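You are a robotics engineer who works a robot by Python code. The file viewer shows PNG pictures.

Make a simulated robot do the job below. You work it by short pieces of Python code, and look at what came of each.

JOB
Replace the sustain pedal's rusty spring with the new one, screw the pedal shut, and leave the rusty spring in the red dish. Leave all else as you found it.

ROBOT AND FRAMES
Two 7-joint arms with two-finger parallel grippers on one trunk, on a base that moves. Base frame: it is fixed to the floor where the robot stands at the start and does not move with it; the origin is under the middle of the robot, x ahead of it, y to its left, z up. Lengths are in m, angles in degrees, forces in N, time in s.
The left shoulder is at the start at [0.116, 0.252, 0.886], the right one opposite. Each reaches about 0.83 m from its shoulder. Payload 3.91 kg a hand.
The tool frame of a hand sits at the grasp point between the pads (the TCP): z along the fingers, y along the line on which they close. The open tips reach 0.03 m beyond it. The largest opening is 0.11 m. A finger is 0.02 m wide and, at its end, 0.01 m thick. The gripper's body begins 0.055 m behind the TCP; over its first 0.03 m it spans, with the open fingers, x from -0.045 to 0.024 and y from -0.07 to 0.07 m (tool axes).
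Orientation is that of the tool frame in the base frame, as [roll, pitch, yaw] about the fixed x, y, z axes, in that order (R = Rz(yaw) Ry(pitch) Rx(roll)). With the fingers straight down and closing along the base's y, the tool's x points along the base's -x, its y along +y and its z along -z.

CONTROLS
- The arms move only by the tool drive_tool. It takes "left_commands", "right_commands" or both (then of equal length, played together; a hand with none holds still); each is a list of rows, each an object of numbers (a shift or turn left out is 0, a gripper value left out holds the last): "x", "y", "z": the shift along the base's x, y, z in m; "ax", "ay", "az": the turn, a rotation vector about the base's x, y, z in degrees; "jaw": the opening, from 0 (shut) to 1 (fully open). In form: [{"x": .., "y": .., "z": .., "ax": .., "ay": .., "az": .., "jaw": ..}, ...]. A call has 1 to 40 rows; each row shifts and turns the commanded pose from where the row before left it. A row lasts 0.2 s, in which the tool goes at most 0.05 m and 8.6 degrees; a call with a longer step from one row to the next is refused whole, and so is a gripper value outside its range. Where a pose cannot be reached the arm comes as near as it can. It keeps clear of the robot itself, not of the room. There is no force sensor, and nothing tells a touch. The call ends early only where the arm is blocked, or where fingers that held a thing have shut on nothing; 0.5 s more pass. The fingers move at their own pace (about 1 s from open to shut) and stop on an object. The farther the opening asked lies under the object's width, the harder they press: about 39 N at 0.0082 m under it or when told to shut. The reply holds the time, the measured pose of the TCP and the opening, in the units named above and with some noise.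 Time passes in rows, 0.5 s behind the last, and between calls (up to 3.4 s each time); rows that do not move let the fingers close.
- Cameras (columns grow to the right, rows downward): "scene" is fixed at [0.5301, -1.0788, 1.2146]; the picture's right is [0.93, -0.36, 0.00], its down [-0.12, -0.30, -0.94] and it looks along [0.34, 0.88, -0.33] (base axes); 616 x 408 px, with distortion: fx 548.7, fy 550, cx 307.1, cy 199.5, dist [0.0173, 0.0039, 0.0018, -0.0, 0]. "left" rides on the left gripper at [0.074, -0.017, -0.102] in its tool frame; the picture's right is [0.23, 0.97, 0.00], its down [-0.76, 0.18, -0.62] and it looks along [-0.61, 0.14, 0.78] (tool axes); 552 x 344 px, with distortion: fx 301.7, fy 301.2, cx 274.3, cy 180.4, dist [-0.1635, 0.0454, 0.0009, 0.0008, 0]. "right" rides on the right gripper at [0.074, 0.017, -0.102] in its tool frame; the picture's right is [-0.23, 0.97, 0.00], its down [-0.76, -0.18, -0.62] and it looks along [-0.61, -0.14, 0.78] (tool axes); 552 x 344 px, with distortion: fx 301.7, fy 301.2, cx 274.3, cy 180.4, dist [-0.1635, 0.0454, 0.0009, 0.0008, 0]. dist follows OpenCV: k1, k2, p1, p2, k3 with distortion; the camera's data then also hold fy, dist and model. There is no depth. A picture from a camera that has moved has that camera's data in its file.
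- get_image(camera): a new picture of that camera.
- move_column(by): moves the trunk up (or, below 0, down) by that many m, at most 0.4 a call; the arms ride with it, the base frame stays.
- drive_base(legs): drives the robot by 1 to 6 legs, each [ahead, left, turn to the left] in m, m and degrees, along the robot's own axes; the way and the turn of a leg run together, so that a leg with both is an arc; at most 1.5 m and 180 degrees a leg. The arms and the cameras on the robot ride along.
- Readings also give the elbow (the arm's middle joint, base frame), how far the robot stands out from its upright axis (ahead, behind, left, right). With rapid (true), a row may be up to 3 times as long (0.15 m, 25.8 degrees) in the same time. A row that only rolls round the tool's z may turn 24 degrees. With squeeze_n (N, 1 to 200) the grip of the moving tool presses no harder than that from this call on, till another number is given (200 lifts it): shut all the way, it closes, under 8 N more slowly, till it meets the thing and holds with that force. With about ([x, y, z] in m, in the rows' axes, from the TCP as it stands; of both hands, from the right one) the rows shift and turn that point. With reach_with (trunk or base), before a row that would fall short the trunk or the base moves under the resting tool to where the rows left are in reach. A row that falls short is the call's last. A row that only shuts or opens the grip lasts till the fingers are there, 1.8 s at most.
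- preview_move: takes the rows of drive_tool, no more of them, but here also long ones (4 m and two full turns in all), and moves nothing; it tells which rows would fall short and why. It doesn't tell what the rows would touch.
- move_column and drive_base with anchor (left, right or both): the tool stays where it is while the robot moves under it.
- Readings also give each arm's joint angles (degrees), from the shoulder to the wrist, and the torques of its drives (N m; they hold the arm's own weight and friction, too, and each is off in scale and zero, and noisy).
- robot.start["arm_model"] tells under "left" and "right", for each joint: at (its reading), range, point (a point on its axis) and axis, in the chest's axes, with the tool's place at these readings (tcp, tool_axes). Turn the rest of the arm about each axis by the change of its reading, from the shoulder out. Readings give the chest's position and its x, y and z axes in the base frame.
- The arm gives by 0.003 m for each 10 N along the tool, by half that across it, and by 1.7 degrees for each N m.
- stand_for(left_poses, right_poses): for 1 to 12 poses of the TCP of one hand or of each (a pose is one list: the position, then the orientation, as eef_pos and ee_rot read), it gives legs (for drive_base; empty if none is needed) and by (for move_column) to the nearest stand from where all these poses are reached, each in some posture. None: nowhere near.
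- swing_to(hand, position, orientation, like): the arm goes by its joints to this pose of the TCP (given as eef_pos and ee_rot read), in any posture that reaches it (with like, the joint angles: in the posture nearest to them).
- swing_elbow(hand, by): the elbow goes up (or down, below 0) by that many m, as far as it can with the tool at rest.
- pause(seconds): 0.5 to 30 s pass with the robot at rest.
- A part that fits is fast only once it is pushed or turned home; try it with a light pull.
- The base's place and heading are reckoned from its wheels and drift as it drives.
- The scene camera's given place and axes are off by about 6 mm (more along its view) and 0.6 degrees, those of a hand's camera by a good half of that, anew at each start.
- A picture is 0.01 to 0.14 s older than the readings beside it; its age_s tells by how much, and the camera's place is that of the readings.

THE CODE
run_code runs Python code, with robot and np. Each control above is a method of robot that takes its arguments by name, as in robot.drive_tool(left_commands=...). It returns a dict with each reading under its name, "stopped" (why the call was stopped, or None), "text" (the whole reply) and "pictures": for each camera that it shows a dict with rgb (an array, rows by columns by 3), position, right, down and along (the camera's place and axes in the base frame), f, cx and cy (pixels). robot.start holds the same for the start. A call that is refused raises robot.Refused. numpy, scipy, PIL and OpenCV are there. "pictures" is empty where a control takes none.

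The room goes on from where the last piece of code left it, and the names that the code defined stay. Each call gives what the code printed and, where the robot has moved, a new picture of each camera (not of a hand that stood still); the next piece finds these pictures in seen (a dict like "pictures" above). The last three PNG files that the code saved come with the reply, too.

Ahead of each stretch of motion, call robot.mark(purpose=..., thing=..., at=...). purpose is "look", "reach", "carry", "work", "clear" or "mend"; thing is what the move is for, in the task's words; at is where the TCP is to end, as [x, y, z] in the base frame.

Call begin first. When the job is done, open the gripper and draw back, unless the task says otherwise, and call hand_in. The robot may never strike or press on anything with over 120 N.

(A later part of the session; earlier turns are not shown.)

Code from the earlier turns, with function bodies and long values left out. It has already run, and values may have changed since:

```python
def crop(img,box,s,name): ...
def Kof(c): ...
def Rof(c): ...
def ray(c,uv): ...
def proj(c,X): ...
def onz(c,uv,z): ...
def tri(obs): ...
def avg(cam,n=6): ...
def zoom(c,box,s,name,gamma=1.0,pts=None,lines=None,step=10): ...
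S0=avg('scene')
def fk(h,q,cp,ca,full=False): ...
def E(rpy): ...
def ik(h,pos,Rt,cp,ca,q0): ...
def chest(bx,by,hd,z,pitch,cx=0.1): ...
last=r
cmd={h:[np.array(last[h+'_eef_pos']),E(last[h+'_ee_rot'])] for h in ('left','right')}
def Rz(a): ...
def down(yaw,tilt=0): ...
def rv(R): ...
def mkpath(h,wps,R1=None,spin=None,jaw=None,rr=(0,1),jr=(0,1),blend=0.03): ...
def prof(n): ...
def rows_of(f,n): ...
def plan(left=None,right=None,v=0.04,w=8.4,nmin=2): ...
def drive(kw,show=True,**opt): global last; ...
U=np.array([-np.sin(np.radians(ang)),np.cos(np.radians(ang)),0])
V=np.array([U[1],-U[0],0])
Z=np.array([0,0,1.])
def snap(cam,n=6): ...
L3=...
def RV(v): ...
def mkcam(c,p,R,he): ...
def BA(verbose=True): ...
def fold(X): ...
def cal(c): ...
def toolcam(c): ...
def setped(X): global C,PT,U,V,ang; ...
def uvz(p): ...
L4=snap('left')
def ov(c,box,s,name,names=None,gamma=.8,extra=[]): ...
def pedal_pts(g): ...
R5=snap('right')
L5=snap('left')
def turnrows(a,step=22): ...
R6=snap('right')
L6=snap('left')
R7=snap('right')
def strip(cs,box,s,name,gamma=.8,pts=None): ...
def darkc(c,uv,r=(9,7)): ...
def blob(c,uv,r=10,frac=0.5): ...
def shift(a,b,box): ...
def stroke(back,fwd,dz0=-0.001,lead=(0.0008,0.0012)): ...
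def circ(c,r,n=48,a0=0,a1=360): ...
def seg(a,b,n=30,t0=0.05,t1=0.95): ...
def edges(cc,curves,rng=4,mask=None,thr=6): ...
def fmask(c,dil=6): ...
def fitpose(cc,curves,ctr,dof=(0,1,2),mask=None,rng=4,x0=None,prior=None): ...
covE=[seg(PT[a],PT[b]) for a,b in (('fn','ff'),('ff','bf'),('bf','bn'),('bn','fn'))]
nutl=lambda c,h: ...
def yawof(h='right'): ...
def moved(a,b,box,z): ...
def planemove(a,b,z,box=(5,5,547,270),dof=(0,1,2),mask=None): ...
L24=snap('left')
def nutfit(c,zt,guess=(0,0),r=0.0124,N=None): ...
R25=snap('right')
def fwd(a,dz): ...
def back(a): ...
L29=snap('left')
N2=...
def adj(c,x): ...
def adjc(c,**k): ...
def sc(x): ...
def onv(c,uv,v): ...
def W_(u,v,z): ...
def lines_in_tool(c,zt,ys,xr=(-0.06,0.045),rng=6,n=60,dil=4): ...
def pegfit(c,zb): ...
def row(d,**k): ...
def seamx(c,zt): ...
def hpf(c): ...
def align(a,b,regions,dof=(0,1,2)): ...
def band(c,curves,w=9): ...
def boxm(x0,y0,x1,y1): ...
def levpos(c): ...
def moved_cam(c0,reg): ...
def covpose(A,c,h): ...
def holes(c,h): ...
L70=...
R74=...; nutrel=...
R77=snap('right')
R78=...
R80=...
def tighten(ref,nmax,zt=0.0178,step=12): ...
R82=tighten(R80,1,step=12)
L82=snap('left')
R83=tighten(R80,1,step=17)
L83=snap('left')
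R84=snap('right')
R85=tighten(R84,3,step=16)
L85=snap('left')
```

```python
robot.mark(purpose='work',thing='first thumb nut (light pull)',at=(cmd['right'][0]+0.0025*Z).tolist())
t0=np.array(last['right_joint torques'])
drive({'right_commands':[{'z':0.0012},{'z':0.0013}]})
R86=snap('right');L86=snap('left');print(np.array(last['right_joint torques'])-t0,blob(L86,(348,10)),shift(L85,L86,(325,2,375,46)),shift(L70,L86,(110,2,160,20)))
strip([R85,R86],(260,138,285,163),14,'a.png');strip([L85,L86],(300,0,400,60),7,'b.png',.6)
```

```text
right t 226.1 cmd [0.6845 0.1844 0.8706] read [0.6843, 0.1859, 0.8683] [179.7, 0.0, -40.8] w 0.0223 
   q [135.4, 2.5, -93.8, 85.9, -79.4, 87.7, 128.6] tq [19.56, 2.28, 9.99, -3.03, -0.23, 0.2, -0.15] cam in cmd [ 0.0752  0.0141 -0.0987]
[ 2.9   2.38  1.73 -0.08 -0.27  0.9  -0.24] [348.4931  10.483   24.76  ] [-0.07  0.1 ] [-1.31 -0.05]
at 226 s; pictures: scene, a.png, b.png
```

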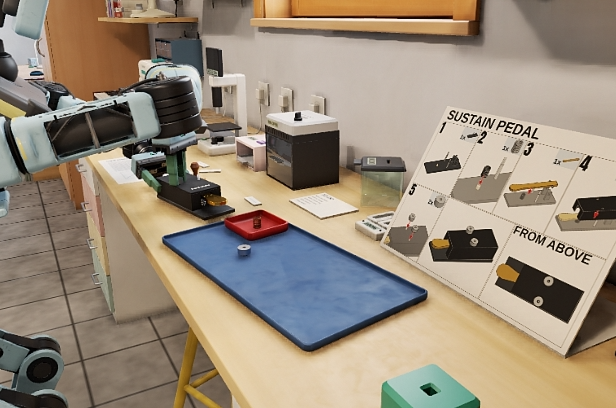

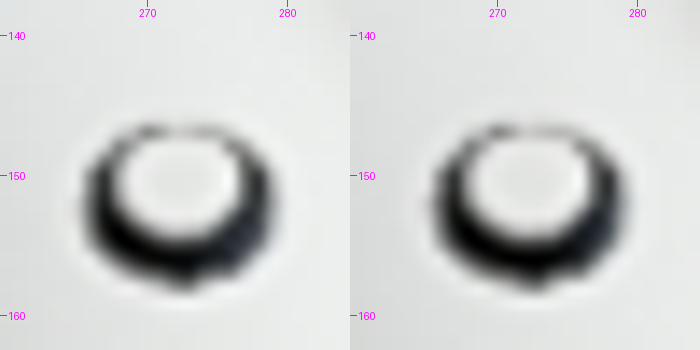

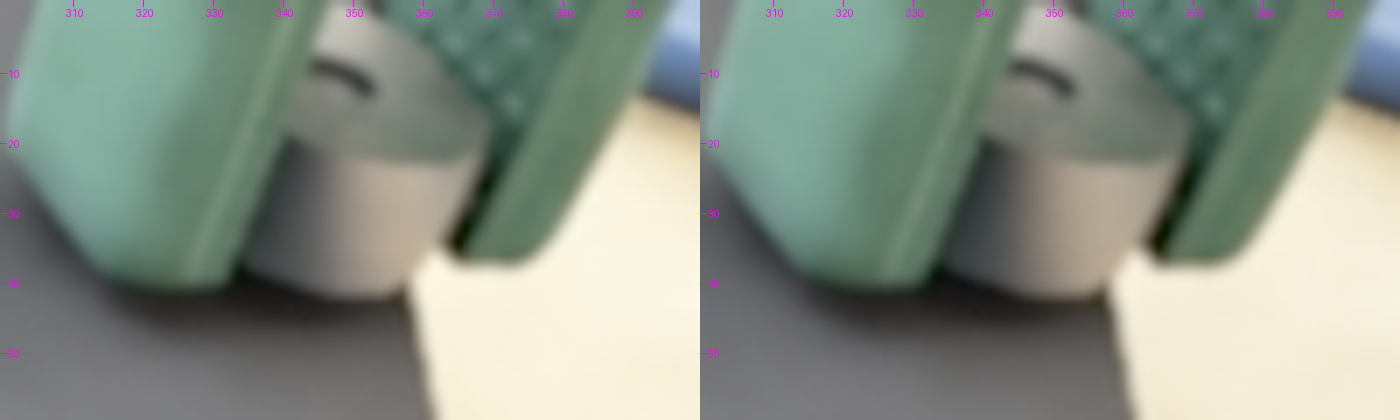

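```python
robot.mark(purpose='clear',thing='first thumb nut',at=(cmd['right'][0]+0.03*Z).tolist())
drive({'right_commands':[{'z':-0.002},{'jaw':0.33}]})
R87=snap('right');L87=snap('left')
T=N2+[-0.0003,-0.0012,0.0003];p0=cmd['right'][0].copy()
robot.mark(purpose='reach',thing='second thumb nut',at=T.tolist())
kw=plan(None,mkpath('right',[p0+0.05*Z,[T[0],T[1],0.89],T+0.016*Z],down(111),spin=152,rr=(0.06,.93),blend=0.03),v=0.04); print(robot.preview_move(**kw)['text']); drive(kw)
R88=snap('right');L88=snap('left'); o=nutfit(R88,0.0335,N=14); print(o,blob(L88,(348,10)))
if np.hypot(o[0],o[1])<3 and 12<o[2]<12.8:
    d=cmd['right'][1]@[o[0]/1000,o[1]/1000,0]
    drive({'right_commands':[row(d-0.003*Z),{'z':-0.005},{'z':-0.005},{'z':-0.003},{'x':0.0},{'jaw':0.0}]},squeeze_n=30)
    R89=snap('right'); print(nutfit(R89,0.0175,N=14))
strip([L4,L88],(210,0,400,60),3.8,'b.png',.6)
```

```text
right t 226.8 cmd [0.6845 0.1844 0.8686] read [0.6845, 0.1858, 0.8688] [179.7, 0.0, -41.3] w 0.0364 
   q [135.4, 2.5, -93.7, 85.8, -79.4, 87.7, 129.1] tq [16.7, 1.0, 8.23, -1.75, 0.02, -0.06, -0.16] cam in cmd [ 0.0757  0.0155 -0.1015]
every row is in reach
right t 231.7 cmd [ 0.7547 -0.1562  0.8335] read [0.7574, -0.1567, 0.832] [-180.0, -0.3, 111.0] w 0.0364 
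   q [125.7, 53.9, -88.3, 104.7, -88.9, 91.8, -55.1] tq [14.71, -0.95, 8.4, -0.59, -0.01, -0.16, -0.09] cam in cmd [ 0.0711  0.0203 -0.1007]
[ 2.    0.3  12.35 14.    0.12  0.99] [347.933    9.9942  31.52  ]
right t 233.7 cmd [ 0.7543 -0.1542  0.8175] read [0.757, -0.1529, 0.818] [-180.0, -0.2, 111.0] w 0.0224 
   q [124.1, 53.5, -88.8, 105.0, -90.4, 90.3, -54.5] tq [14.69, -0.27, 8.35, -0.17, 0.1, -0.01, -0.21] cam in cmd [ 0.0735  0.0212 -0.103 ]
[-1.12  0.14 12.28 14.    0.12  1.94]
at 234 s; pictures: scene, right, b.png
```

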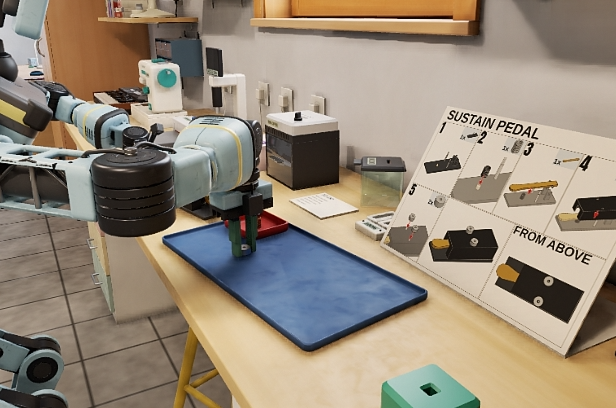

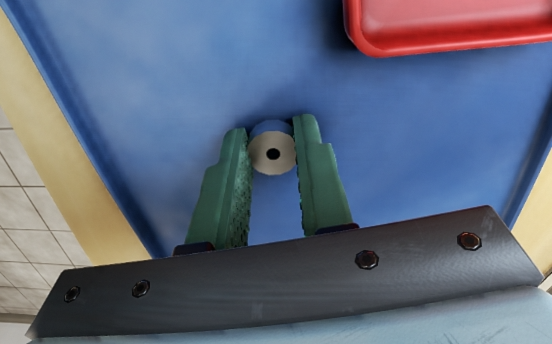

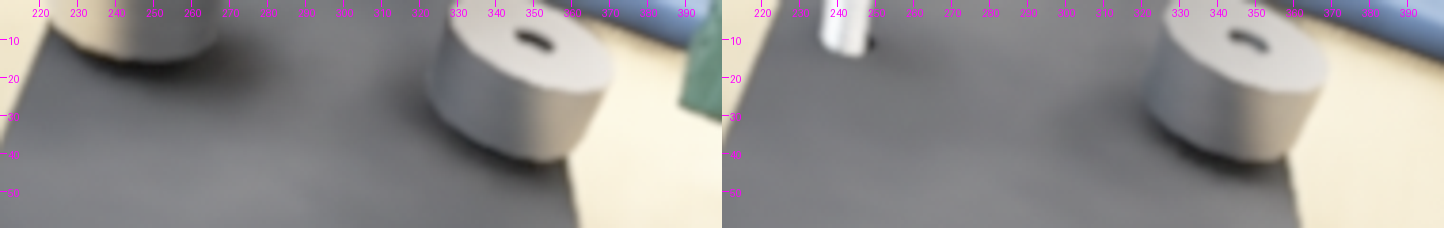

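```python
o=nutfit(R89,0.0175,N=14);RN=down(243)
T=np.array([0.7355,0.2050,0.8875])-RN@[o[0]/1000,o[1]/1000,0];p0=cmd['right'][0].copy()
robot.mark(purpose='carry',thing='second thumb nut',at=[T[0],T[1],0.8705])
kw=plan(None,mkpath('right',[[p0[0],p0[1],0.895],[T[0],T[1],0.925],T],RN,spin=132,rr=(0.05,.9),blend=0.03),v=0.04); print(robot.preview_move(**kw)['text']); drive(kw)
R90=snap('right');L90=snap('left')
o=nutfit(R90,0.0175,N=14);e=nutrel(R90,.0175);print(o,e,fitpose(cal(R90),covE,C,mask=fmask(R90)))
print('nut1 now',nutrel(R87,.0183),nutrel(R80,.0178),nutrel(R83,.0178),'before',nutrel(R5,.0183),nutrel(R7,.0183))
tc=toolcam(R90);zb=0.0175+0.0147+e[2]/1000
zoom(R90,(240,95,305,160),14,'a.png',.7,lines=[proj(tc,circ([o[0]/1000,o[1]/1000,zb],0.003))])
o74=nutfit(R74,0.0175,N=14)
zoom(R74,(240,95,305,160),14,'c.png',.7,lines=[proj(tc,circ([o74[0]/1000,o74[1]/1000,0.0322+0.01814],0.003))])
strip([L29,L90],(200,0,300,60),7,'b.png',.6)
```

```text
every row is in reach
right t 238.4 cmd [0.7351 0.2039 0.8875] read [0.7365, 0.204, 0.8871] [179.6, -0.1, -117.3] w 0.0224 
   q [129.3, -3.4, -83.4, 68.7, -88.2, 97.4, -165.1] tq [18.35, 0.22, 7.5, -1.18, 0.12, -0.03, -0.17] cam in cmd [ 0.0717  0.0155 -0.1017]
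[-1.16  0.19 12.37 14.    0.12  1.43] [-0.38 29.71 18.85 -0.84 -0.55  0.55] (array([-1.39, -0.85,  0.29,  0.  ,  0.  ,  0.  ]), 62, 0.28)
nut1 now [  0.69 -27.02  -0.57  -0.01   0.     0.12] [  0.18 -26.49   0.99   0.18  -0.03  -0.15] [ -0.02 -26.83  -0.16  -0.09  -0.07  -0.22] before [  0.56 -27.32  -1.02  -0.07   0.    -0.24] [ -0.31 -28.96  -0.46   0.21   0.22   0.21]
at 238 s; pictures: scene, right, a.png, c.png, b.png
```

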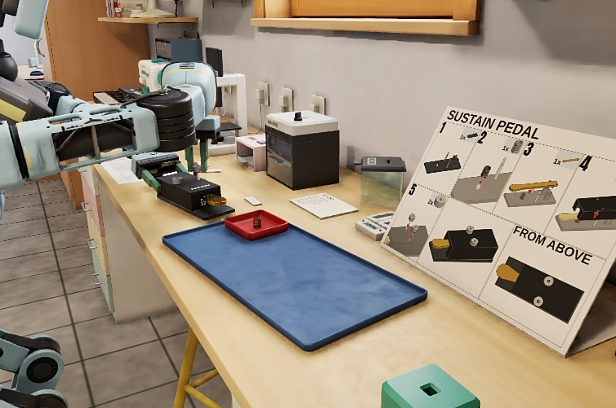

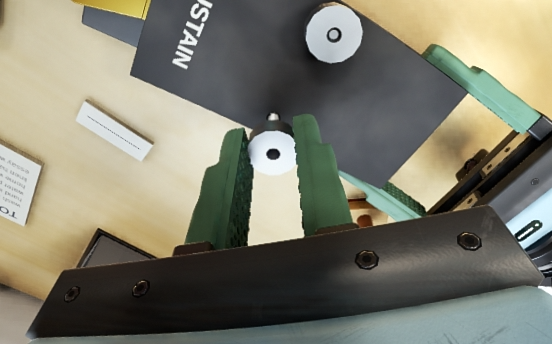

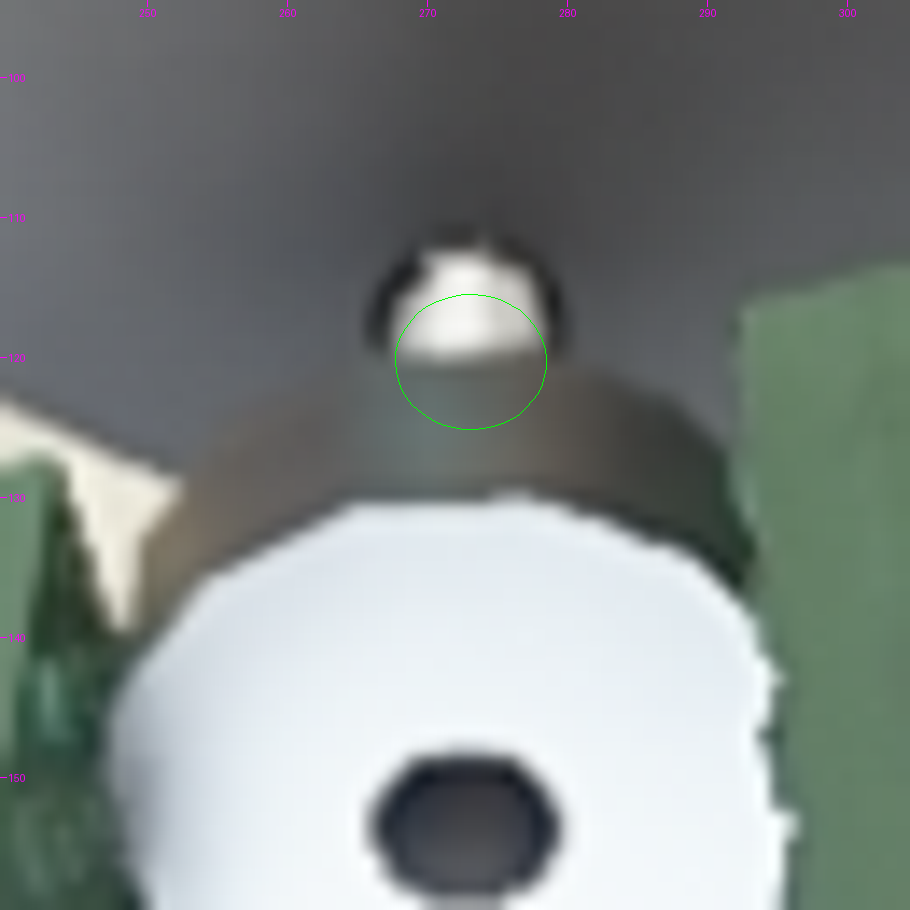

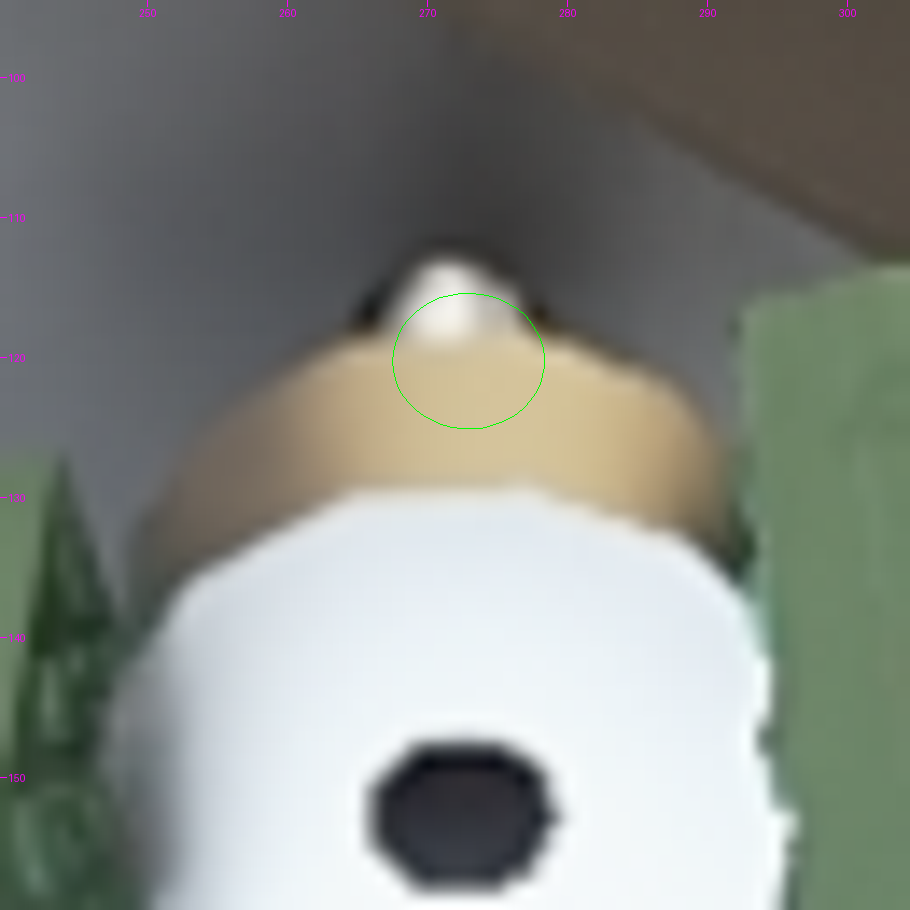

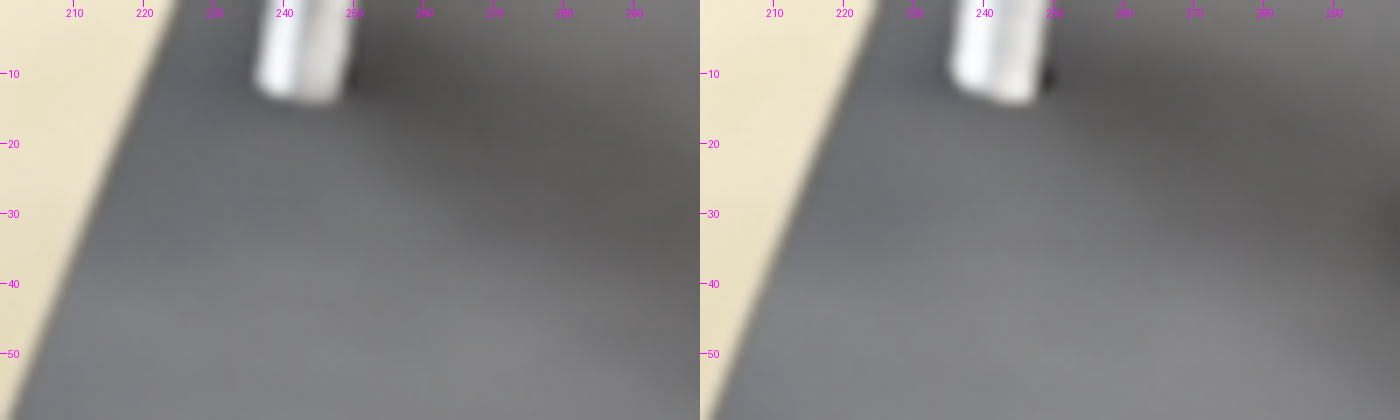

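```python
t0=np.array(last['right_joint torques'])
drive({'right_commands':[row(-0.0001*U-0.0004*V-0.0015*Z),{'z':-0.0018},{'z':-0.0015},{'z':-0.0015,'az':-2.},{'z':-0.0015,'az':-3.},{'z':-0.0015,'az':-3.}]})
R91=snap('right');L91=snap('left'); e=nutrel(R91,.0175); print(e,nutfit(R91,0.0175,N=14),np.array(last['right_joint torques'])-t0)
R92,L92=R91,L91
if e[2]<10.8:
    dz=cmd['right'][0][2]-0.8704
    drive({'right_commands':[{'z':-dz/5,'az':-3.}]*5})
    R92=snap('right');L92=snap('left'); print(nutrel(R92,.0175),nutfit(R92,0.0175,N=14),np.array(last['right_joint torques'])-t0)
strip([L91,L92],(200,0,300,60),7,'b.png',.6);strip([R91,R92],(220,85,330,195),6,'a.png')
```

```text
right t 240.0 cmd [0.7348 0.2037 0.8782] read [0.7365, 0.2053, 0.8775] [179.8, -0.1, -125.1] w 0.0224 
   q [128.4, -3.1, -84.0, 69.4, -88.7, 96.6, -157.0] tq [17.86, -0.1, 7.21, -0.59, 0.0, -0.03, -0.21] cam in cmd [ 0.0719  0.0159 -0.1015]
[ 0.38 28.4   9.64 -0.32 -0.11  0.3 ] [-1.19  0.15 12.41 14.    0.12  1.15] [-0.49 -0.32 -0.29  0.59 -0.12  0.   -0.04]
right t 241.3 cmd [0.7348 0.2037 0.8704] read [0.736, 0.2054, 0.8729] [179.8, -0.2, -140.0] w 0.0224 
   q [128.8, -3.0, -85.4, 69.5, -87.9, 95.4, -142.2] tq [17.18, 0.12, 7.18, -0.73, 0.1, -0.07, -0.05] cam in cmd [ 0.0702  0.0154 -0.1019]
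[ 0.33 28.57  3.82 -0.13 -0.45 -0.17] [-1.17  0.21 12.45 14.    0.11  3.3 ] [-1.17 -0.1  -0.32  0.45 -0.02 -0.04  0.12]
at 241 s; pictures: scene, right, b.png, a.png
```

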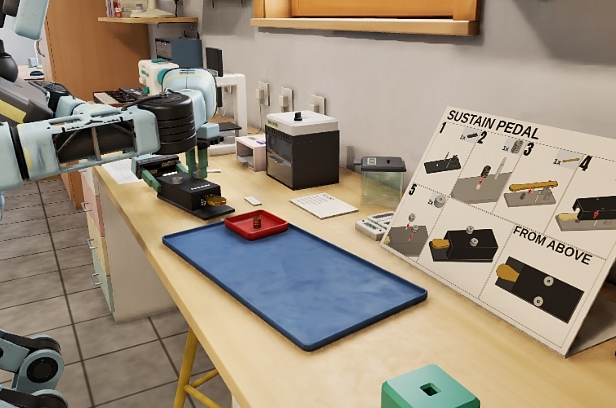

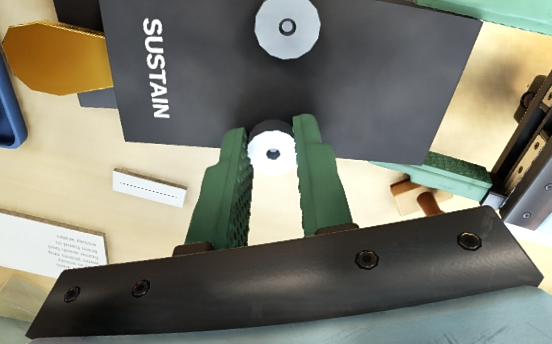

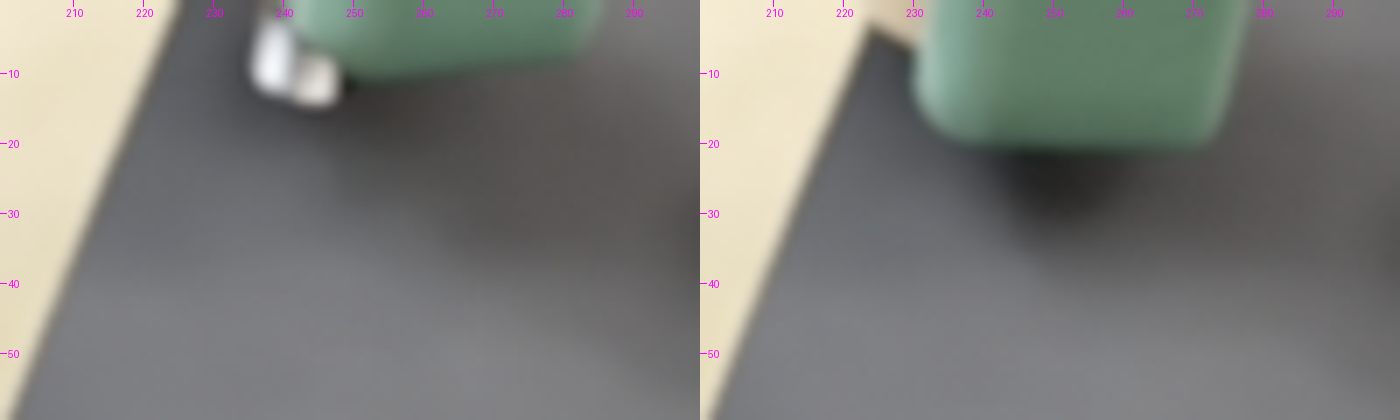

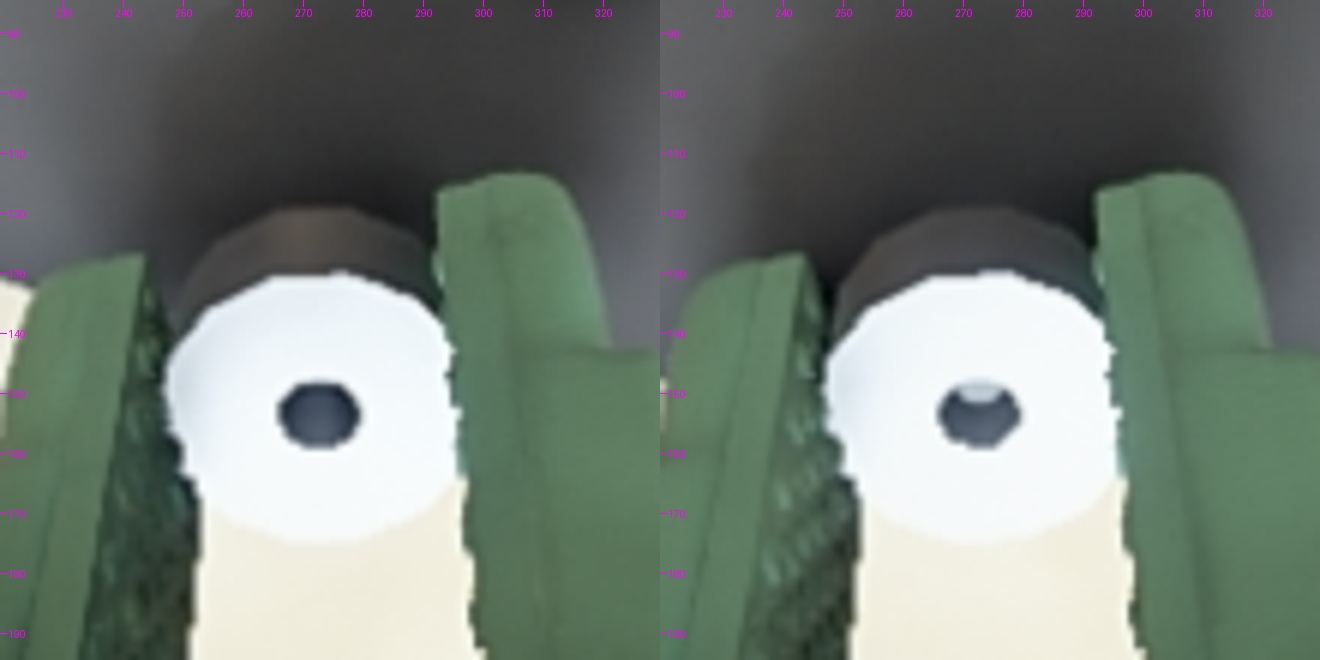

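```python
robot.mark(purpose='work',thing='second thumb nut (screw down)',at=[0.7355,0.2047,0.868])
rows=fwd(-308,-0.0003); rows[0].update(x=0.0006,y=0.0009)
drive({'right_commands':rows})
R93=snap('right');L93=snap('left'); print(nutfit(R93,0.0178,N=14))
R94,L94=R93,L93
if not last['stopped']:
    drive({'right_commands':back(315)+fwd(-315,-0.0008)})
    R94=snap('right');L94=snap('left'); print(nutfit(R94,0.0178,N=14))
strip([L24,L93,L94],(210,0,280,40),7,'b.png',.6);strip([R77,R93,R78,R94],(260,138,285,163),14,'a.png')
```

```text
right t 244.7 cmd [0.7354 0.2046 0.8701] read [0.7358, 0.2048, 0.8716] [179.8, -0.4, -88.1] w 0.0224 
   q [132.5, -3.3, -91.1, 69.0, -82.7, 91.6, 165.5] tq [17.5, -1.41, 7.58, -1.79, -0.25, -1.05, -0.08] cam in cmd [ 0.0743  0.0151 -0.1028]
[-1.31  0.23 12.31 14.    0.09  2.65]
right t 253.1 cmd [0.7354 0.2046 0.8693] read [0.7369, 0.206, 0.868] [179.9, 0.2, -88.0] w 0.0224 
   q [131.5, -3.0, -90.8, 69.4, -83.4, 91.1, 165.5] tq [20.43, 1.56, 8.56, -1.29, 0.29, 0.66, -0.09] cam in cmd [ 0.0736  0.0127 -0.1013]
[-0.75 -0.09 12.42 14.    0.08 -4.15]
at 253 s; pictures: scene, right, b.png, a.png
```

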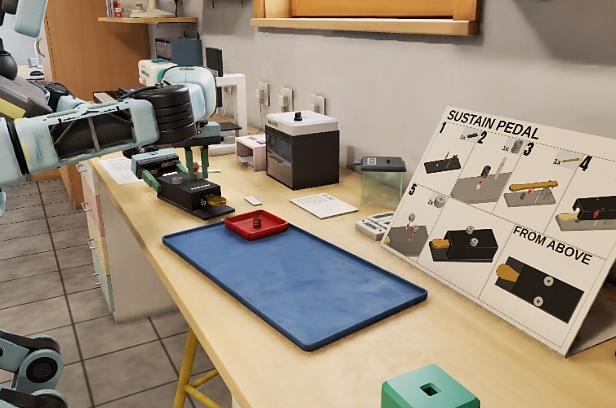

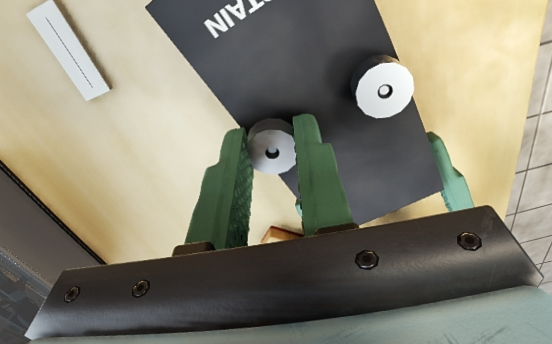

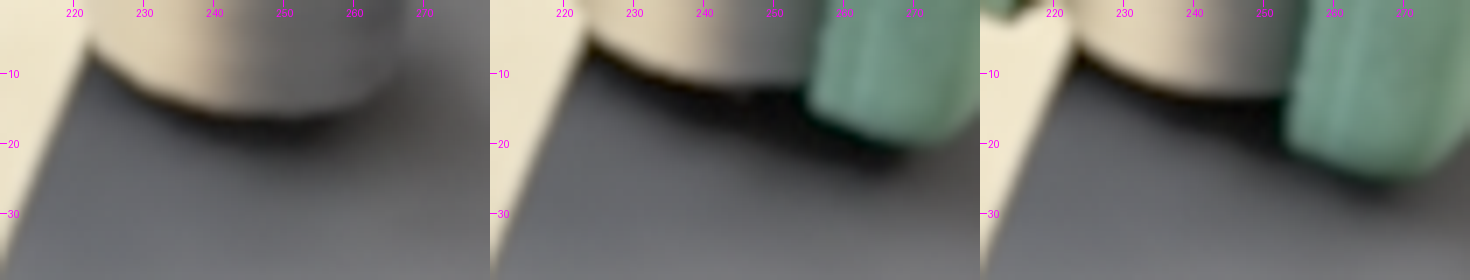

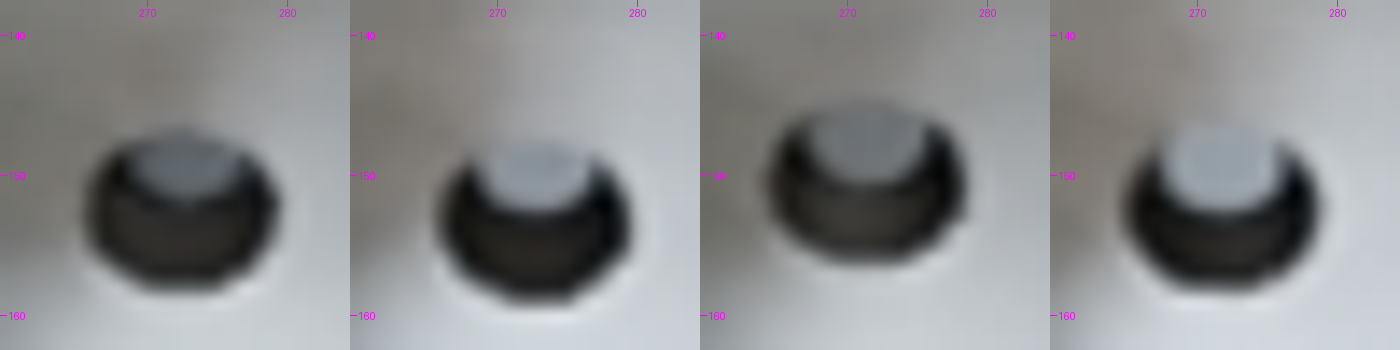

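```python
drive({'right_commands':back(315)+fwd(-315,-0.0012)})
print(nutfit(snap('right'),0.0178,N=14))
drive({'right_commands':back(270)+fwd(-130,-0.0006)+[{'az':-7.}]*6})
R95=snap('right');print(nutfit(R95,0.0178,N=14))
p0=nutfit(R95,0.0178,N=14)[5]
for k in range(2):
    if last['stopped'] or last['right_joint torques'][6]>0.25 or last['right_gripper_width']>0.0228: break
    drive({'right_commands':[{'az':-7.}]*7})
    print(nutfit(snap('right'),0.0178,N=14))
R96=snap('right');L96=snap('left')
strip([L24,L96],(210,0,280,40),9,'b.png',.6);strip([R25,R96,R83],(260,138,285,163),14,'a.png')
```

```text
right t 261.0 cmd [0.7354 0.2046 0.8681] read [0.7371, 0.2067, 0.8705] [179.9, -0.3, -88.5] w 0.0223 
   q [131.0, -3.2, -89.5, 69.0, -84.6, 92.5, 166.0] tq [17.59, 0.6, 6.93, -1.25, -0.23, -0.56, -0.17] cam in cmd [ 0.0726  0.0159 -0.1023]
[  0.     0.32  12.23  14.     0.14 -10.85]
right t 269.0 cmd [0.7354 0.2046 0.8675] read [0.7367, 0.207, 0.8679] [179.7, -0.1, 9.8] w 0.0224 
   q [130.4, -3.2, -88.2, 69.3, -86.0, 93.4, 68.0] tq [16.98, -0.29, 7.23, -1.27, 0.07, 0.03, -0.13] cam in cmd [ 0.0782  0.0163 -0.1024]
[-1.13  0.06 12.41 14.    0.11  4.76]
right t 270.8 cmd [0.7354 0.2046 0.8675] read [0.7367, 0.2065, 0.8677] [179.8, -0.1, -38.9] w 0.0224 
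   q [130.9, -3.2, -88.9, 69.2, -85.1, 93.0, 116.5] tq [16.74, 0.36, 6.78, -0.3, 0.2, -0.1, 0.03] cam in cmd [ 0.0762  0.0157 -0.1019]
[-1.11  0.05 12.42 14.    0.1   2.89]
right t 272.6 cmd [0.7354 0.2046 0.8675] read [0.7365, 0.2052, 0.8675] [179.9, -0.2, -87.8] w 0.0224 
   q [131.4, -3.1, -89.8, 69.3, -84.1, 92.3, 165.4] tq [17.93, -0.87, 8.12, -1.65, -0.06, -0.54, 0.12] cam in cmd [ 0.0733  0.0141 -0.1022]
[-1.08  0.12 12.37 14.    0.12  3.26]
at 273 s; pictures: scene, b.png, a.png
```

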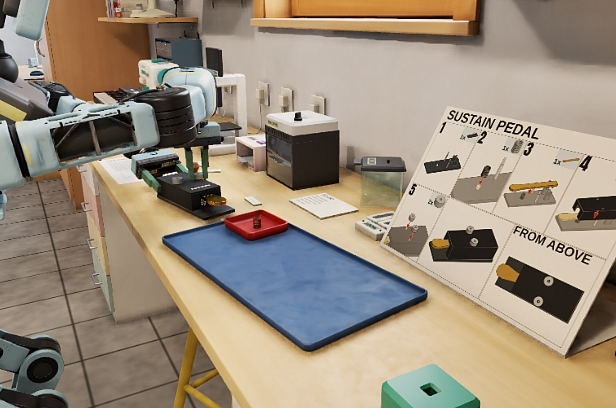

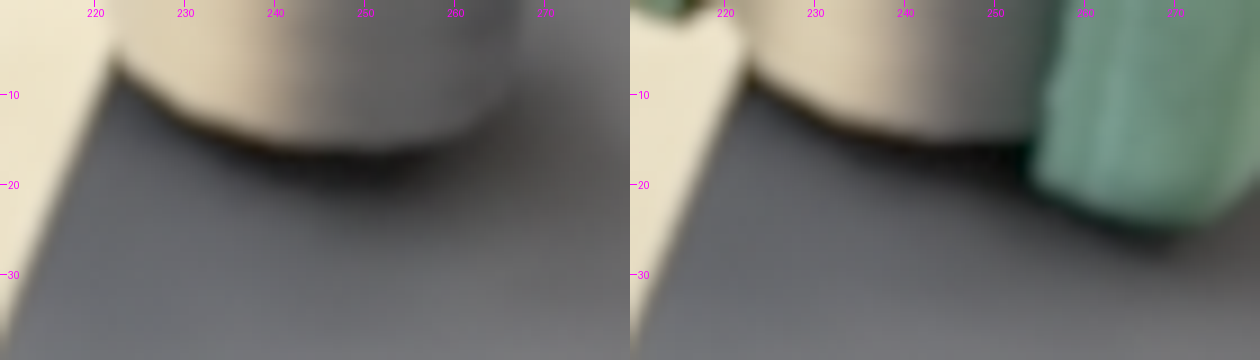

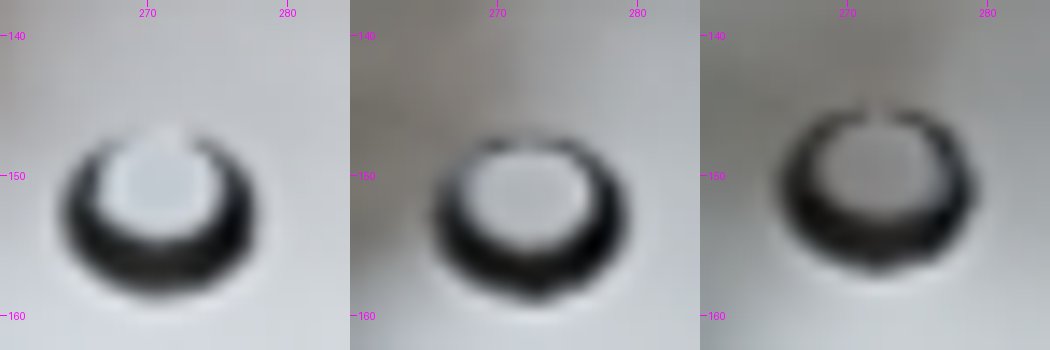

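```python
robot.mark(purpose='work',thing='second thumb nut (light pull)',at=(cmd['right'][0]+0.0025*Z).tolist())
t0=np.array(last['right_joint torques'])
drive({'right_commands':[{'z':0.0012},{'z':0.0013}]})
R97=snap('right');L97=snap('left');print(np.array(last['right_joint torques'])-t0,shift(L96,L97,(224,3,280,30)),shift(L70,L97,(110,2,160,20)))
strip([R96,R97],(260,138,285,163),14,'a.png');strip([L96,L97],(200,0,400,60),3.7,'b.png',.6)
```

```text
right t 273.1 cmd [0.7354 0.2046 0.87  ] read [0.7365, 0.2053, 0.8675] [179.8, -0.1, -88.1] w 0.0223 
   q [131.5, -3.2, -89.8, 69.2, -84.1, 92.3, 165.7] tq [20.55, -0.53, 9.36, -1.66, 0.0, -0.4, -0.07] cam in cmd [ 0.0731  0.0158 -0.1   ]
[ 2.62  0.34  1.24 -0.01  0.06  0.14 -0.19] [-0.2  -0.14] [-1.02 -1.65]
at 273 s; pictures: scene, a.png, b.png
```

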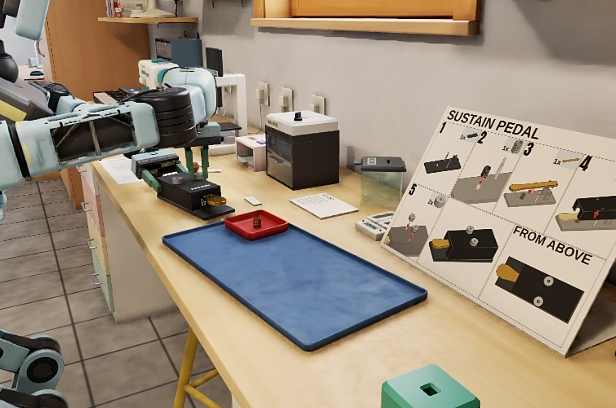

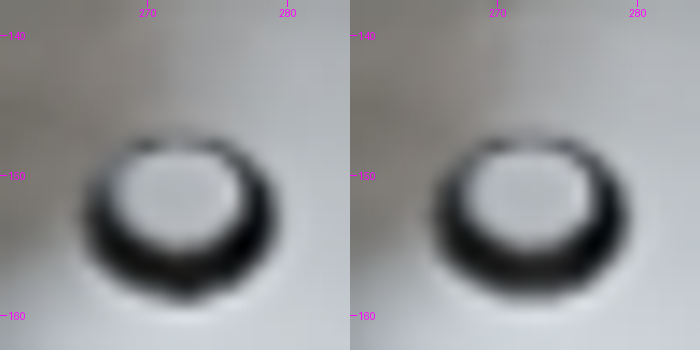

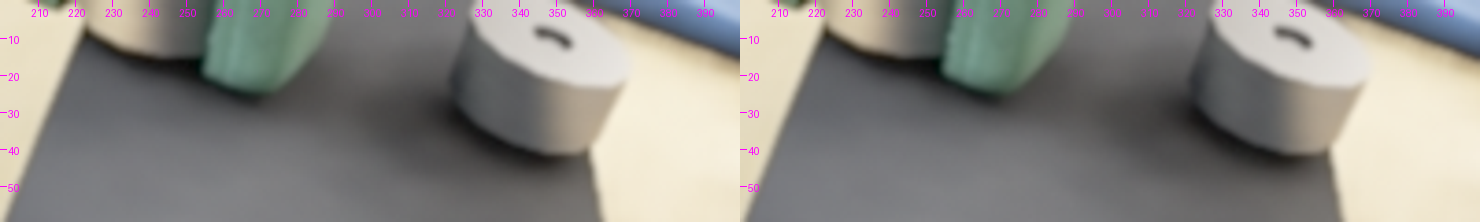

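```python
pr=cmd['right'][0].copy();pl=cmd['left'][0].copy()
TR=np.array([0.745,0.075,0.99]);TL=pl+0.06*U+0.10*Z
robot.mark(purpose='clear',thing='sustain pedal',at=TR.tolist())
drive({'right_commands':[{'z':-0.002},{'jaw':0.36},{'jaw':0.36}],'left_commands':[{'z':0.0008},{'jaw':0.88},{'jaw':0.88}]})
R98=snap('right');L98=snap('left')
if last['left_gripper_width']>0.092 and last['right_gripper_width']>0.034:
    kw=plan(mkpath('left',[pl+0.012*U+0.025*Z,TL],jaw=1.0,jr=(.7,1)),mkpath('right',[pr+0.06*Z,TR],jaw=1.0,jr=(.3,1)),v=0.03); print(robot.preview_move(**kw)['text']); drive(kw)
R99=snap('right');L99=snap('left');S99=snap('scene')
strip([S0,S99],(145,155,295,255),5,'a.png',.7);strip([L4,L98],(160,0,400,240),2.9,'b.png',.6);strip([L3,L99],(190,0,360,220),4,'c.png',.6)
```

```text
left t 274.0 cmd [0.6778 0.2792 0.8221] read [0.677, 0.2806, 0.8236] [-179.7, -70.1, -69.0] w 0.0972 
   q [-59.7, 112.3, 73.3, 119.5, 157.4, -18.9, 93.5] tq [13.22, -1.27, 7.77, 0.57, 0.17, 0.03, 0.02] cam in cmd [ 0.0756 -0.0161 -0.1033]
right t 274.0 cmd [0.7354 0.2046 0.868 ] read [0.7366, 0.2045, 0.8676] [179.9, -0.2, -88.2] w 0.0391 
   q [131.4, -3.3, -89.8, 68.9, -84.1, 92.4, 165.6] tq [18.04, 0.21, 7.86, -1.39, 0.03, 0.02, -0.2] cam in cmd [ 0.0725  0.0127 -0.1016]
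every row is in reach
left t 276.3 cmd [0.6561 0.3352 0.9213] read [0.6561, 0.3372, 0.9214] [-179.5, -70.2, -69.2] w 0.1076 
   q [-40.6, 100.2, 70.2, 123.1, 151.5, -32.8, 110.0] tq [9.59, 2.94, 8.16, -0.83, 0.51, 0.4, -0.05] cam in cmd [ 0.0751 -0.0179 -0.1033]
right t 276.3 cmd [0.745 0.075 0.99 ] read [0.7461, 0.0767, 0.991] [-179.9, -0.1, -88.1] w 0.1101 
   q [145.5, 16.7, -89.2, 83.0, -71.3, 98.8, 160.9] tq [17.39, 0.61, 7.86, -2.42, 0.02, 0.11, -0.08] cam in cmd [ 0.0731  0.0147 -0.101 ]
at 276 s; pictures: scene, right, left, a.png, b.png, c.png
```

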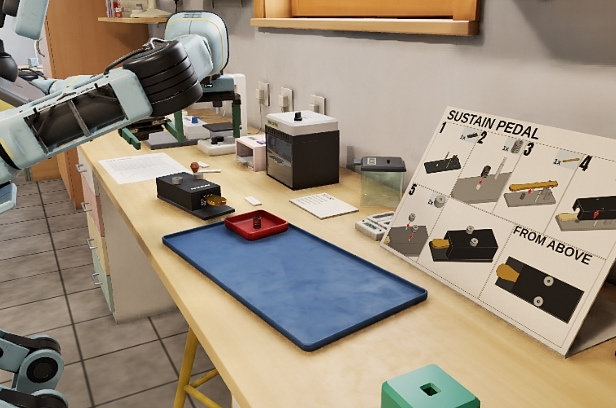

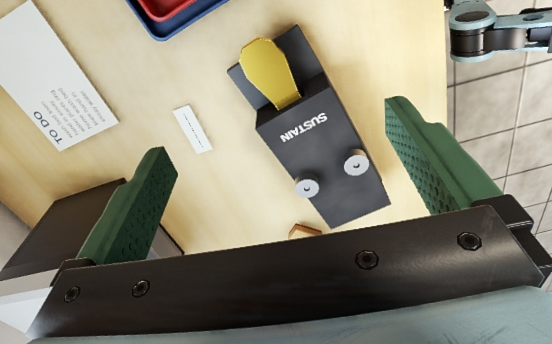

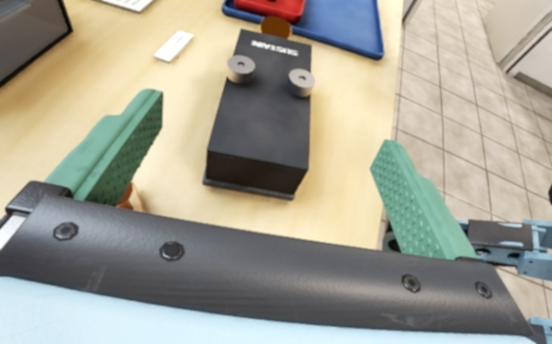

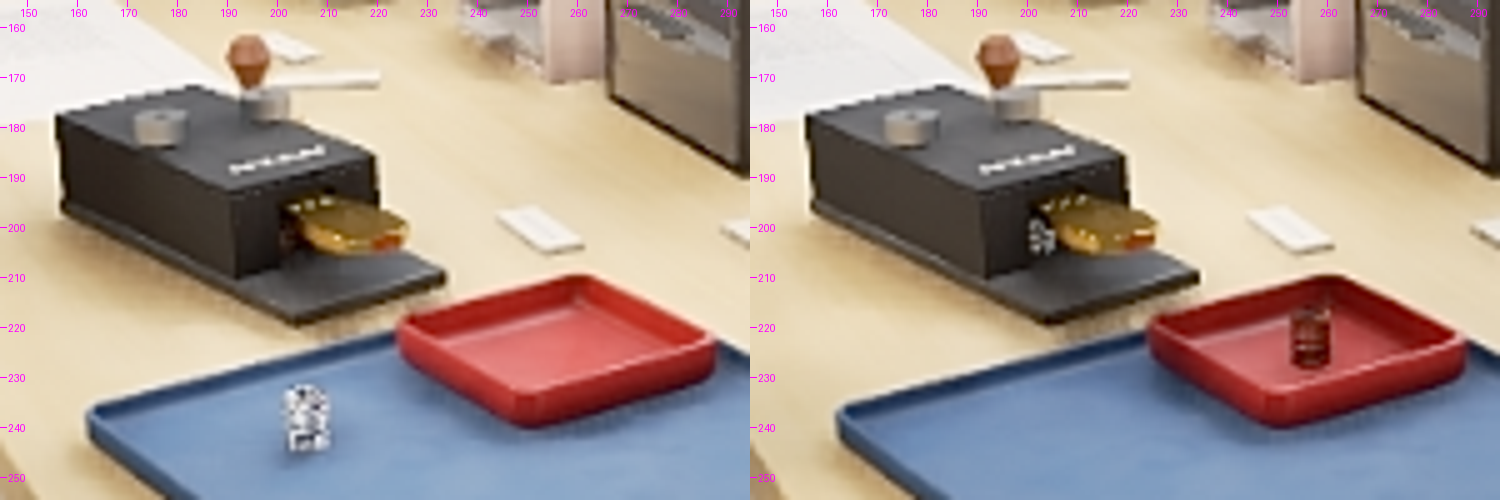

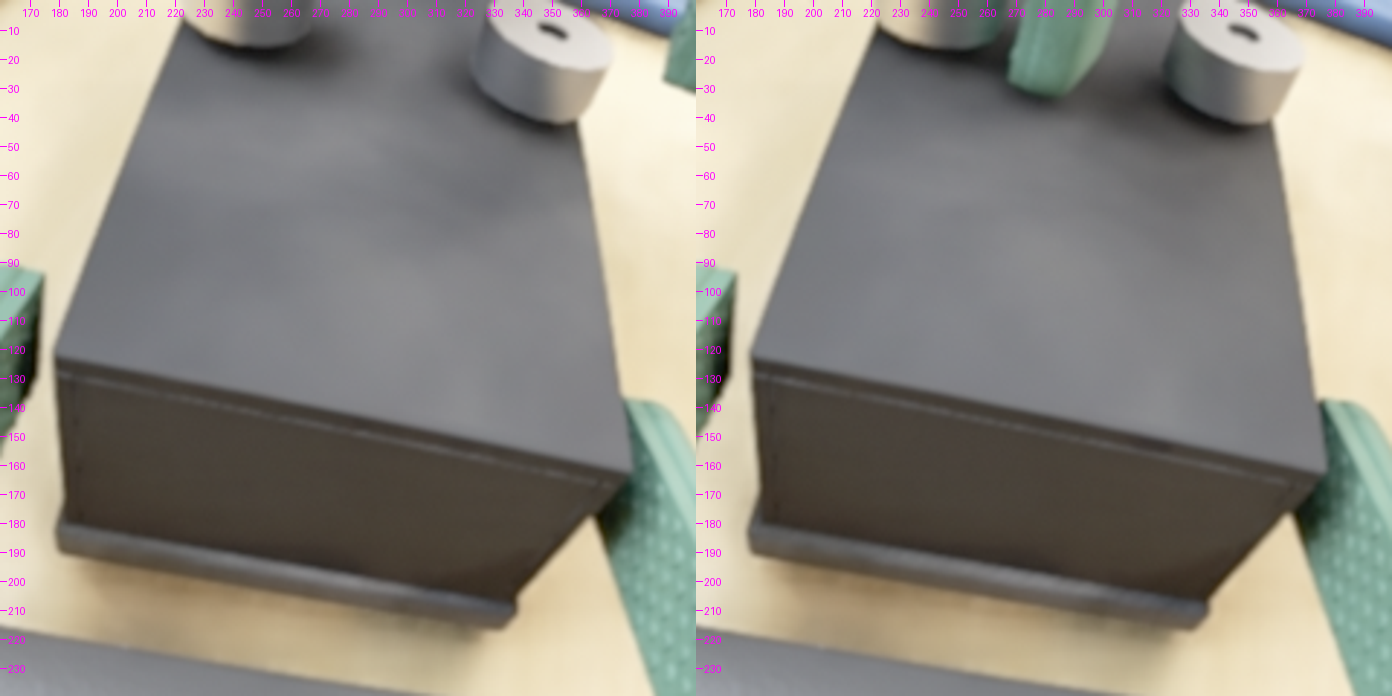

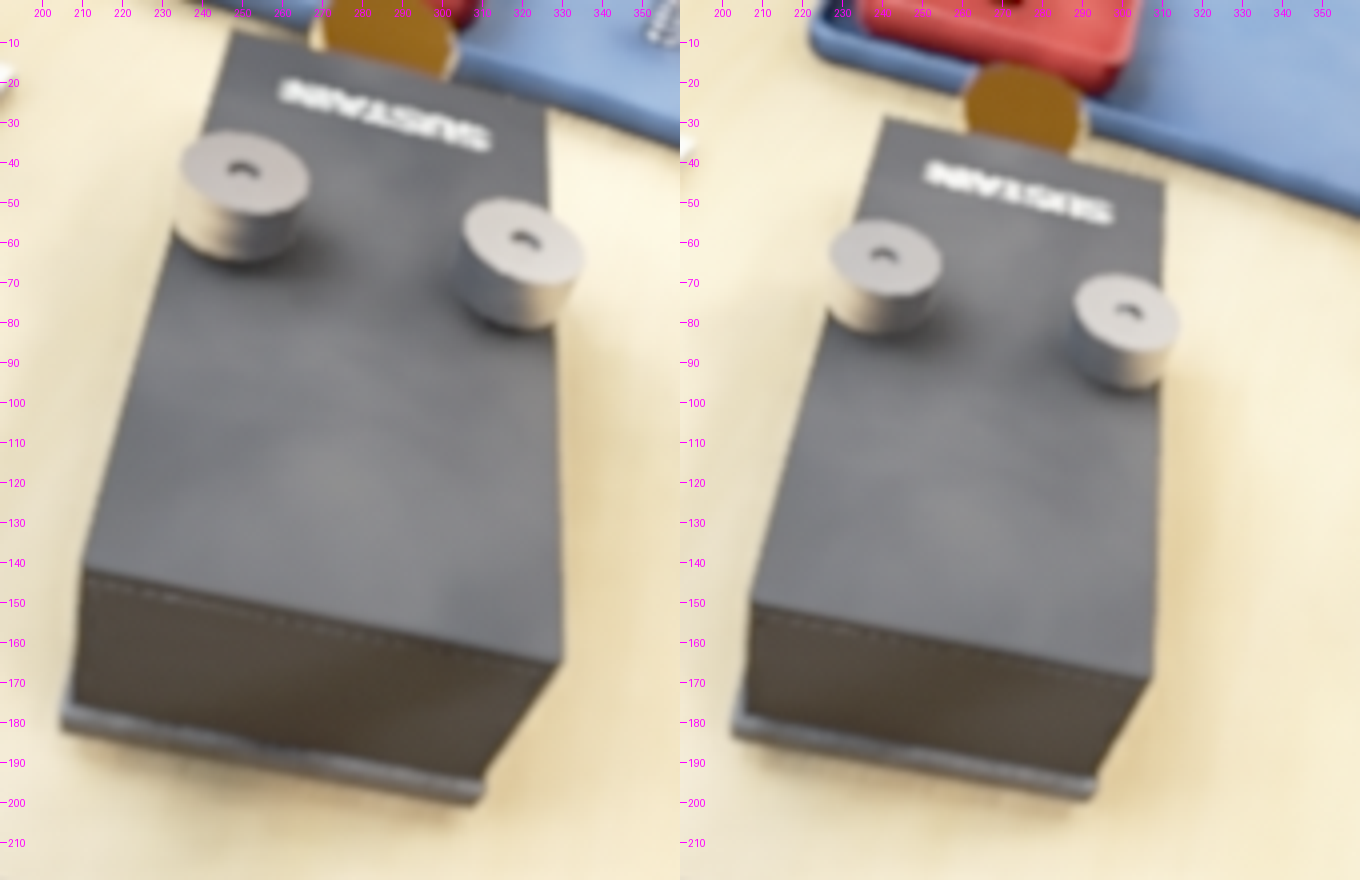

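Request:
hand_in()

```text
Handed in.
```

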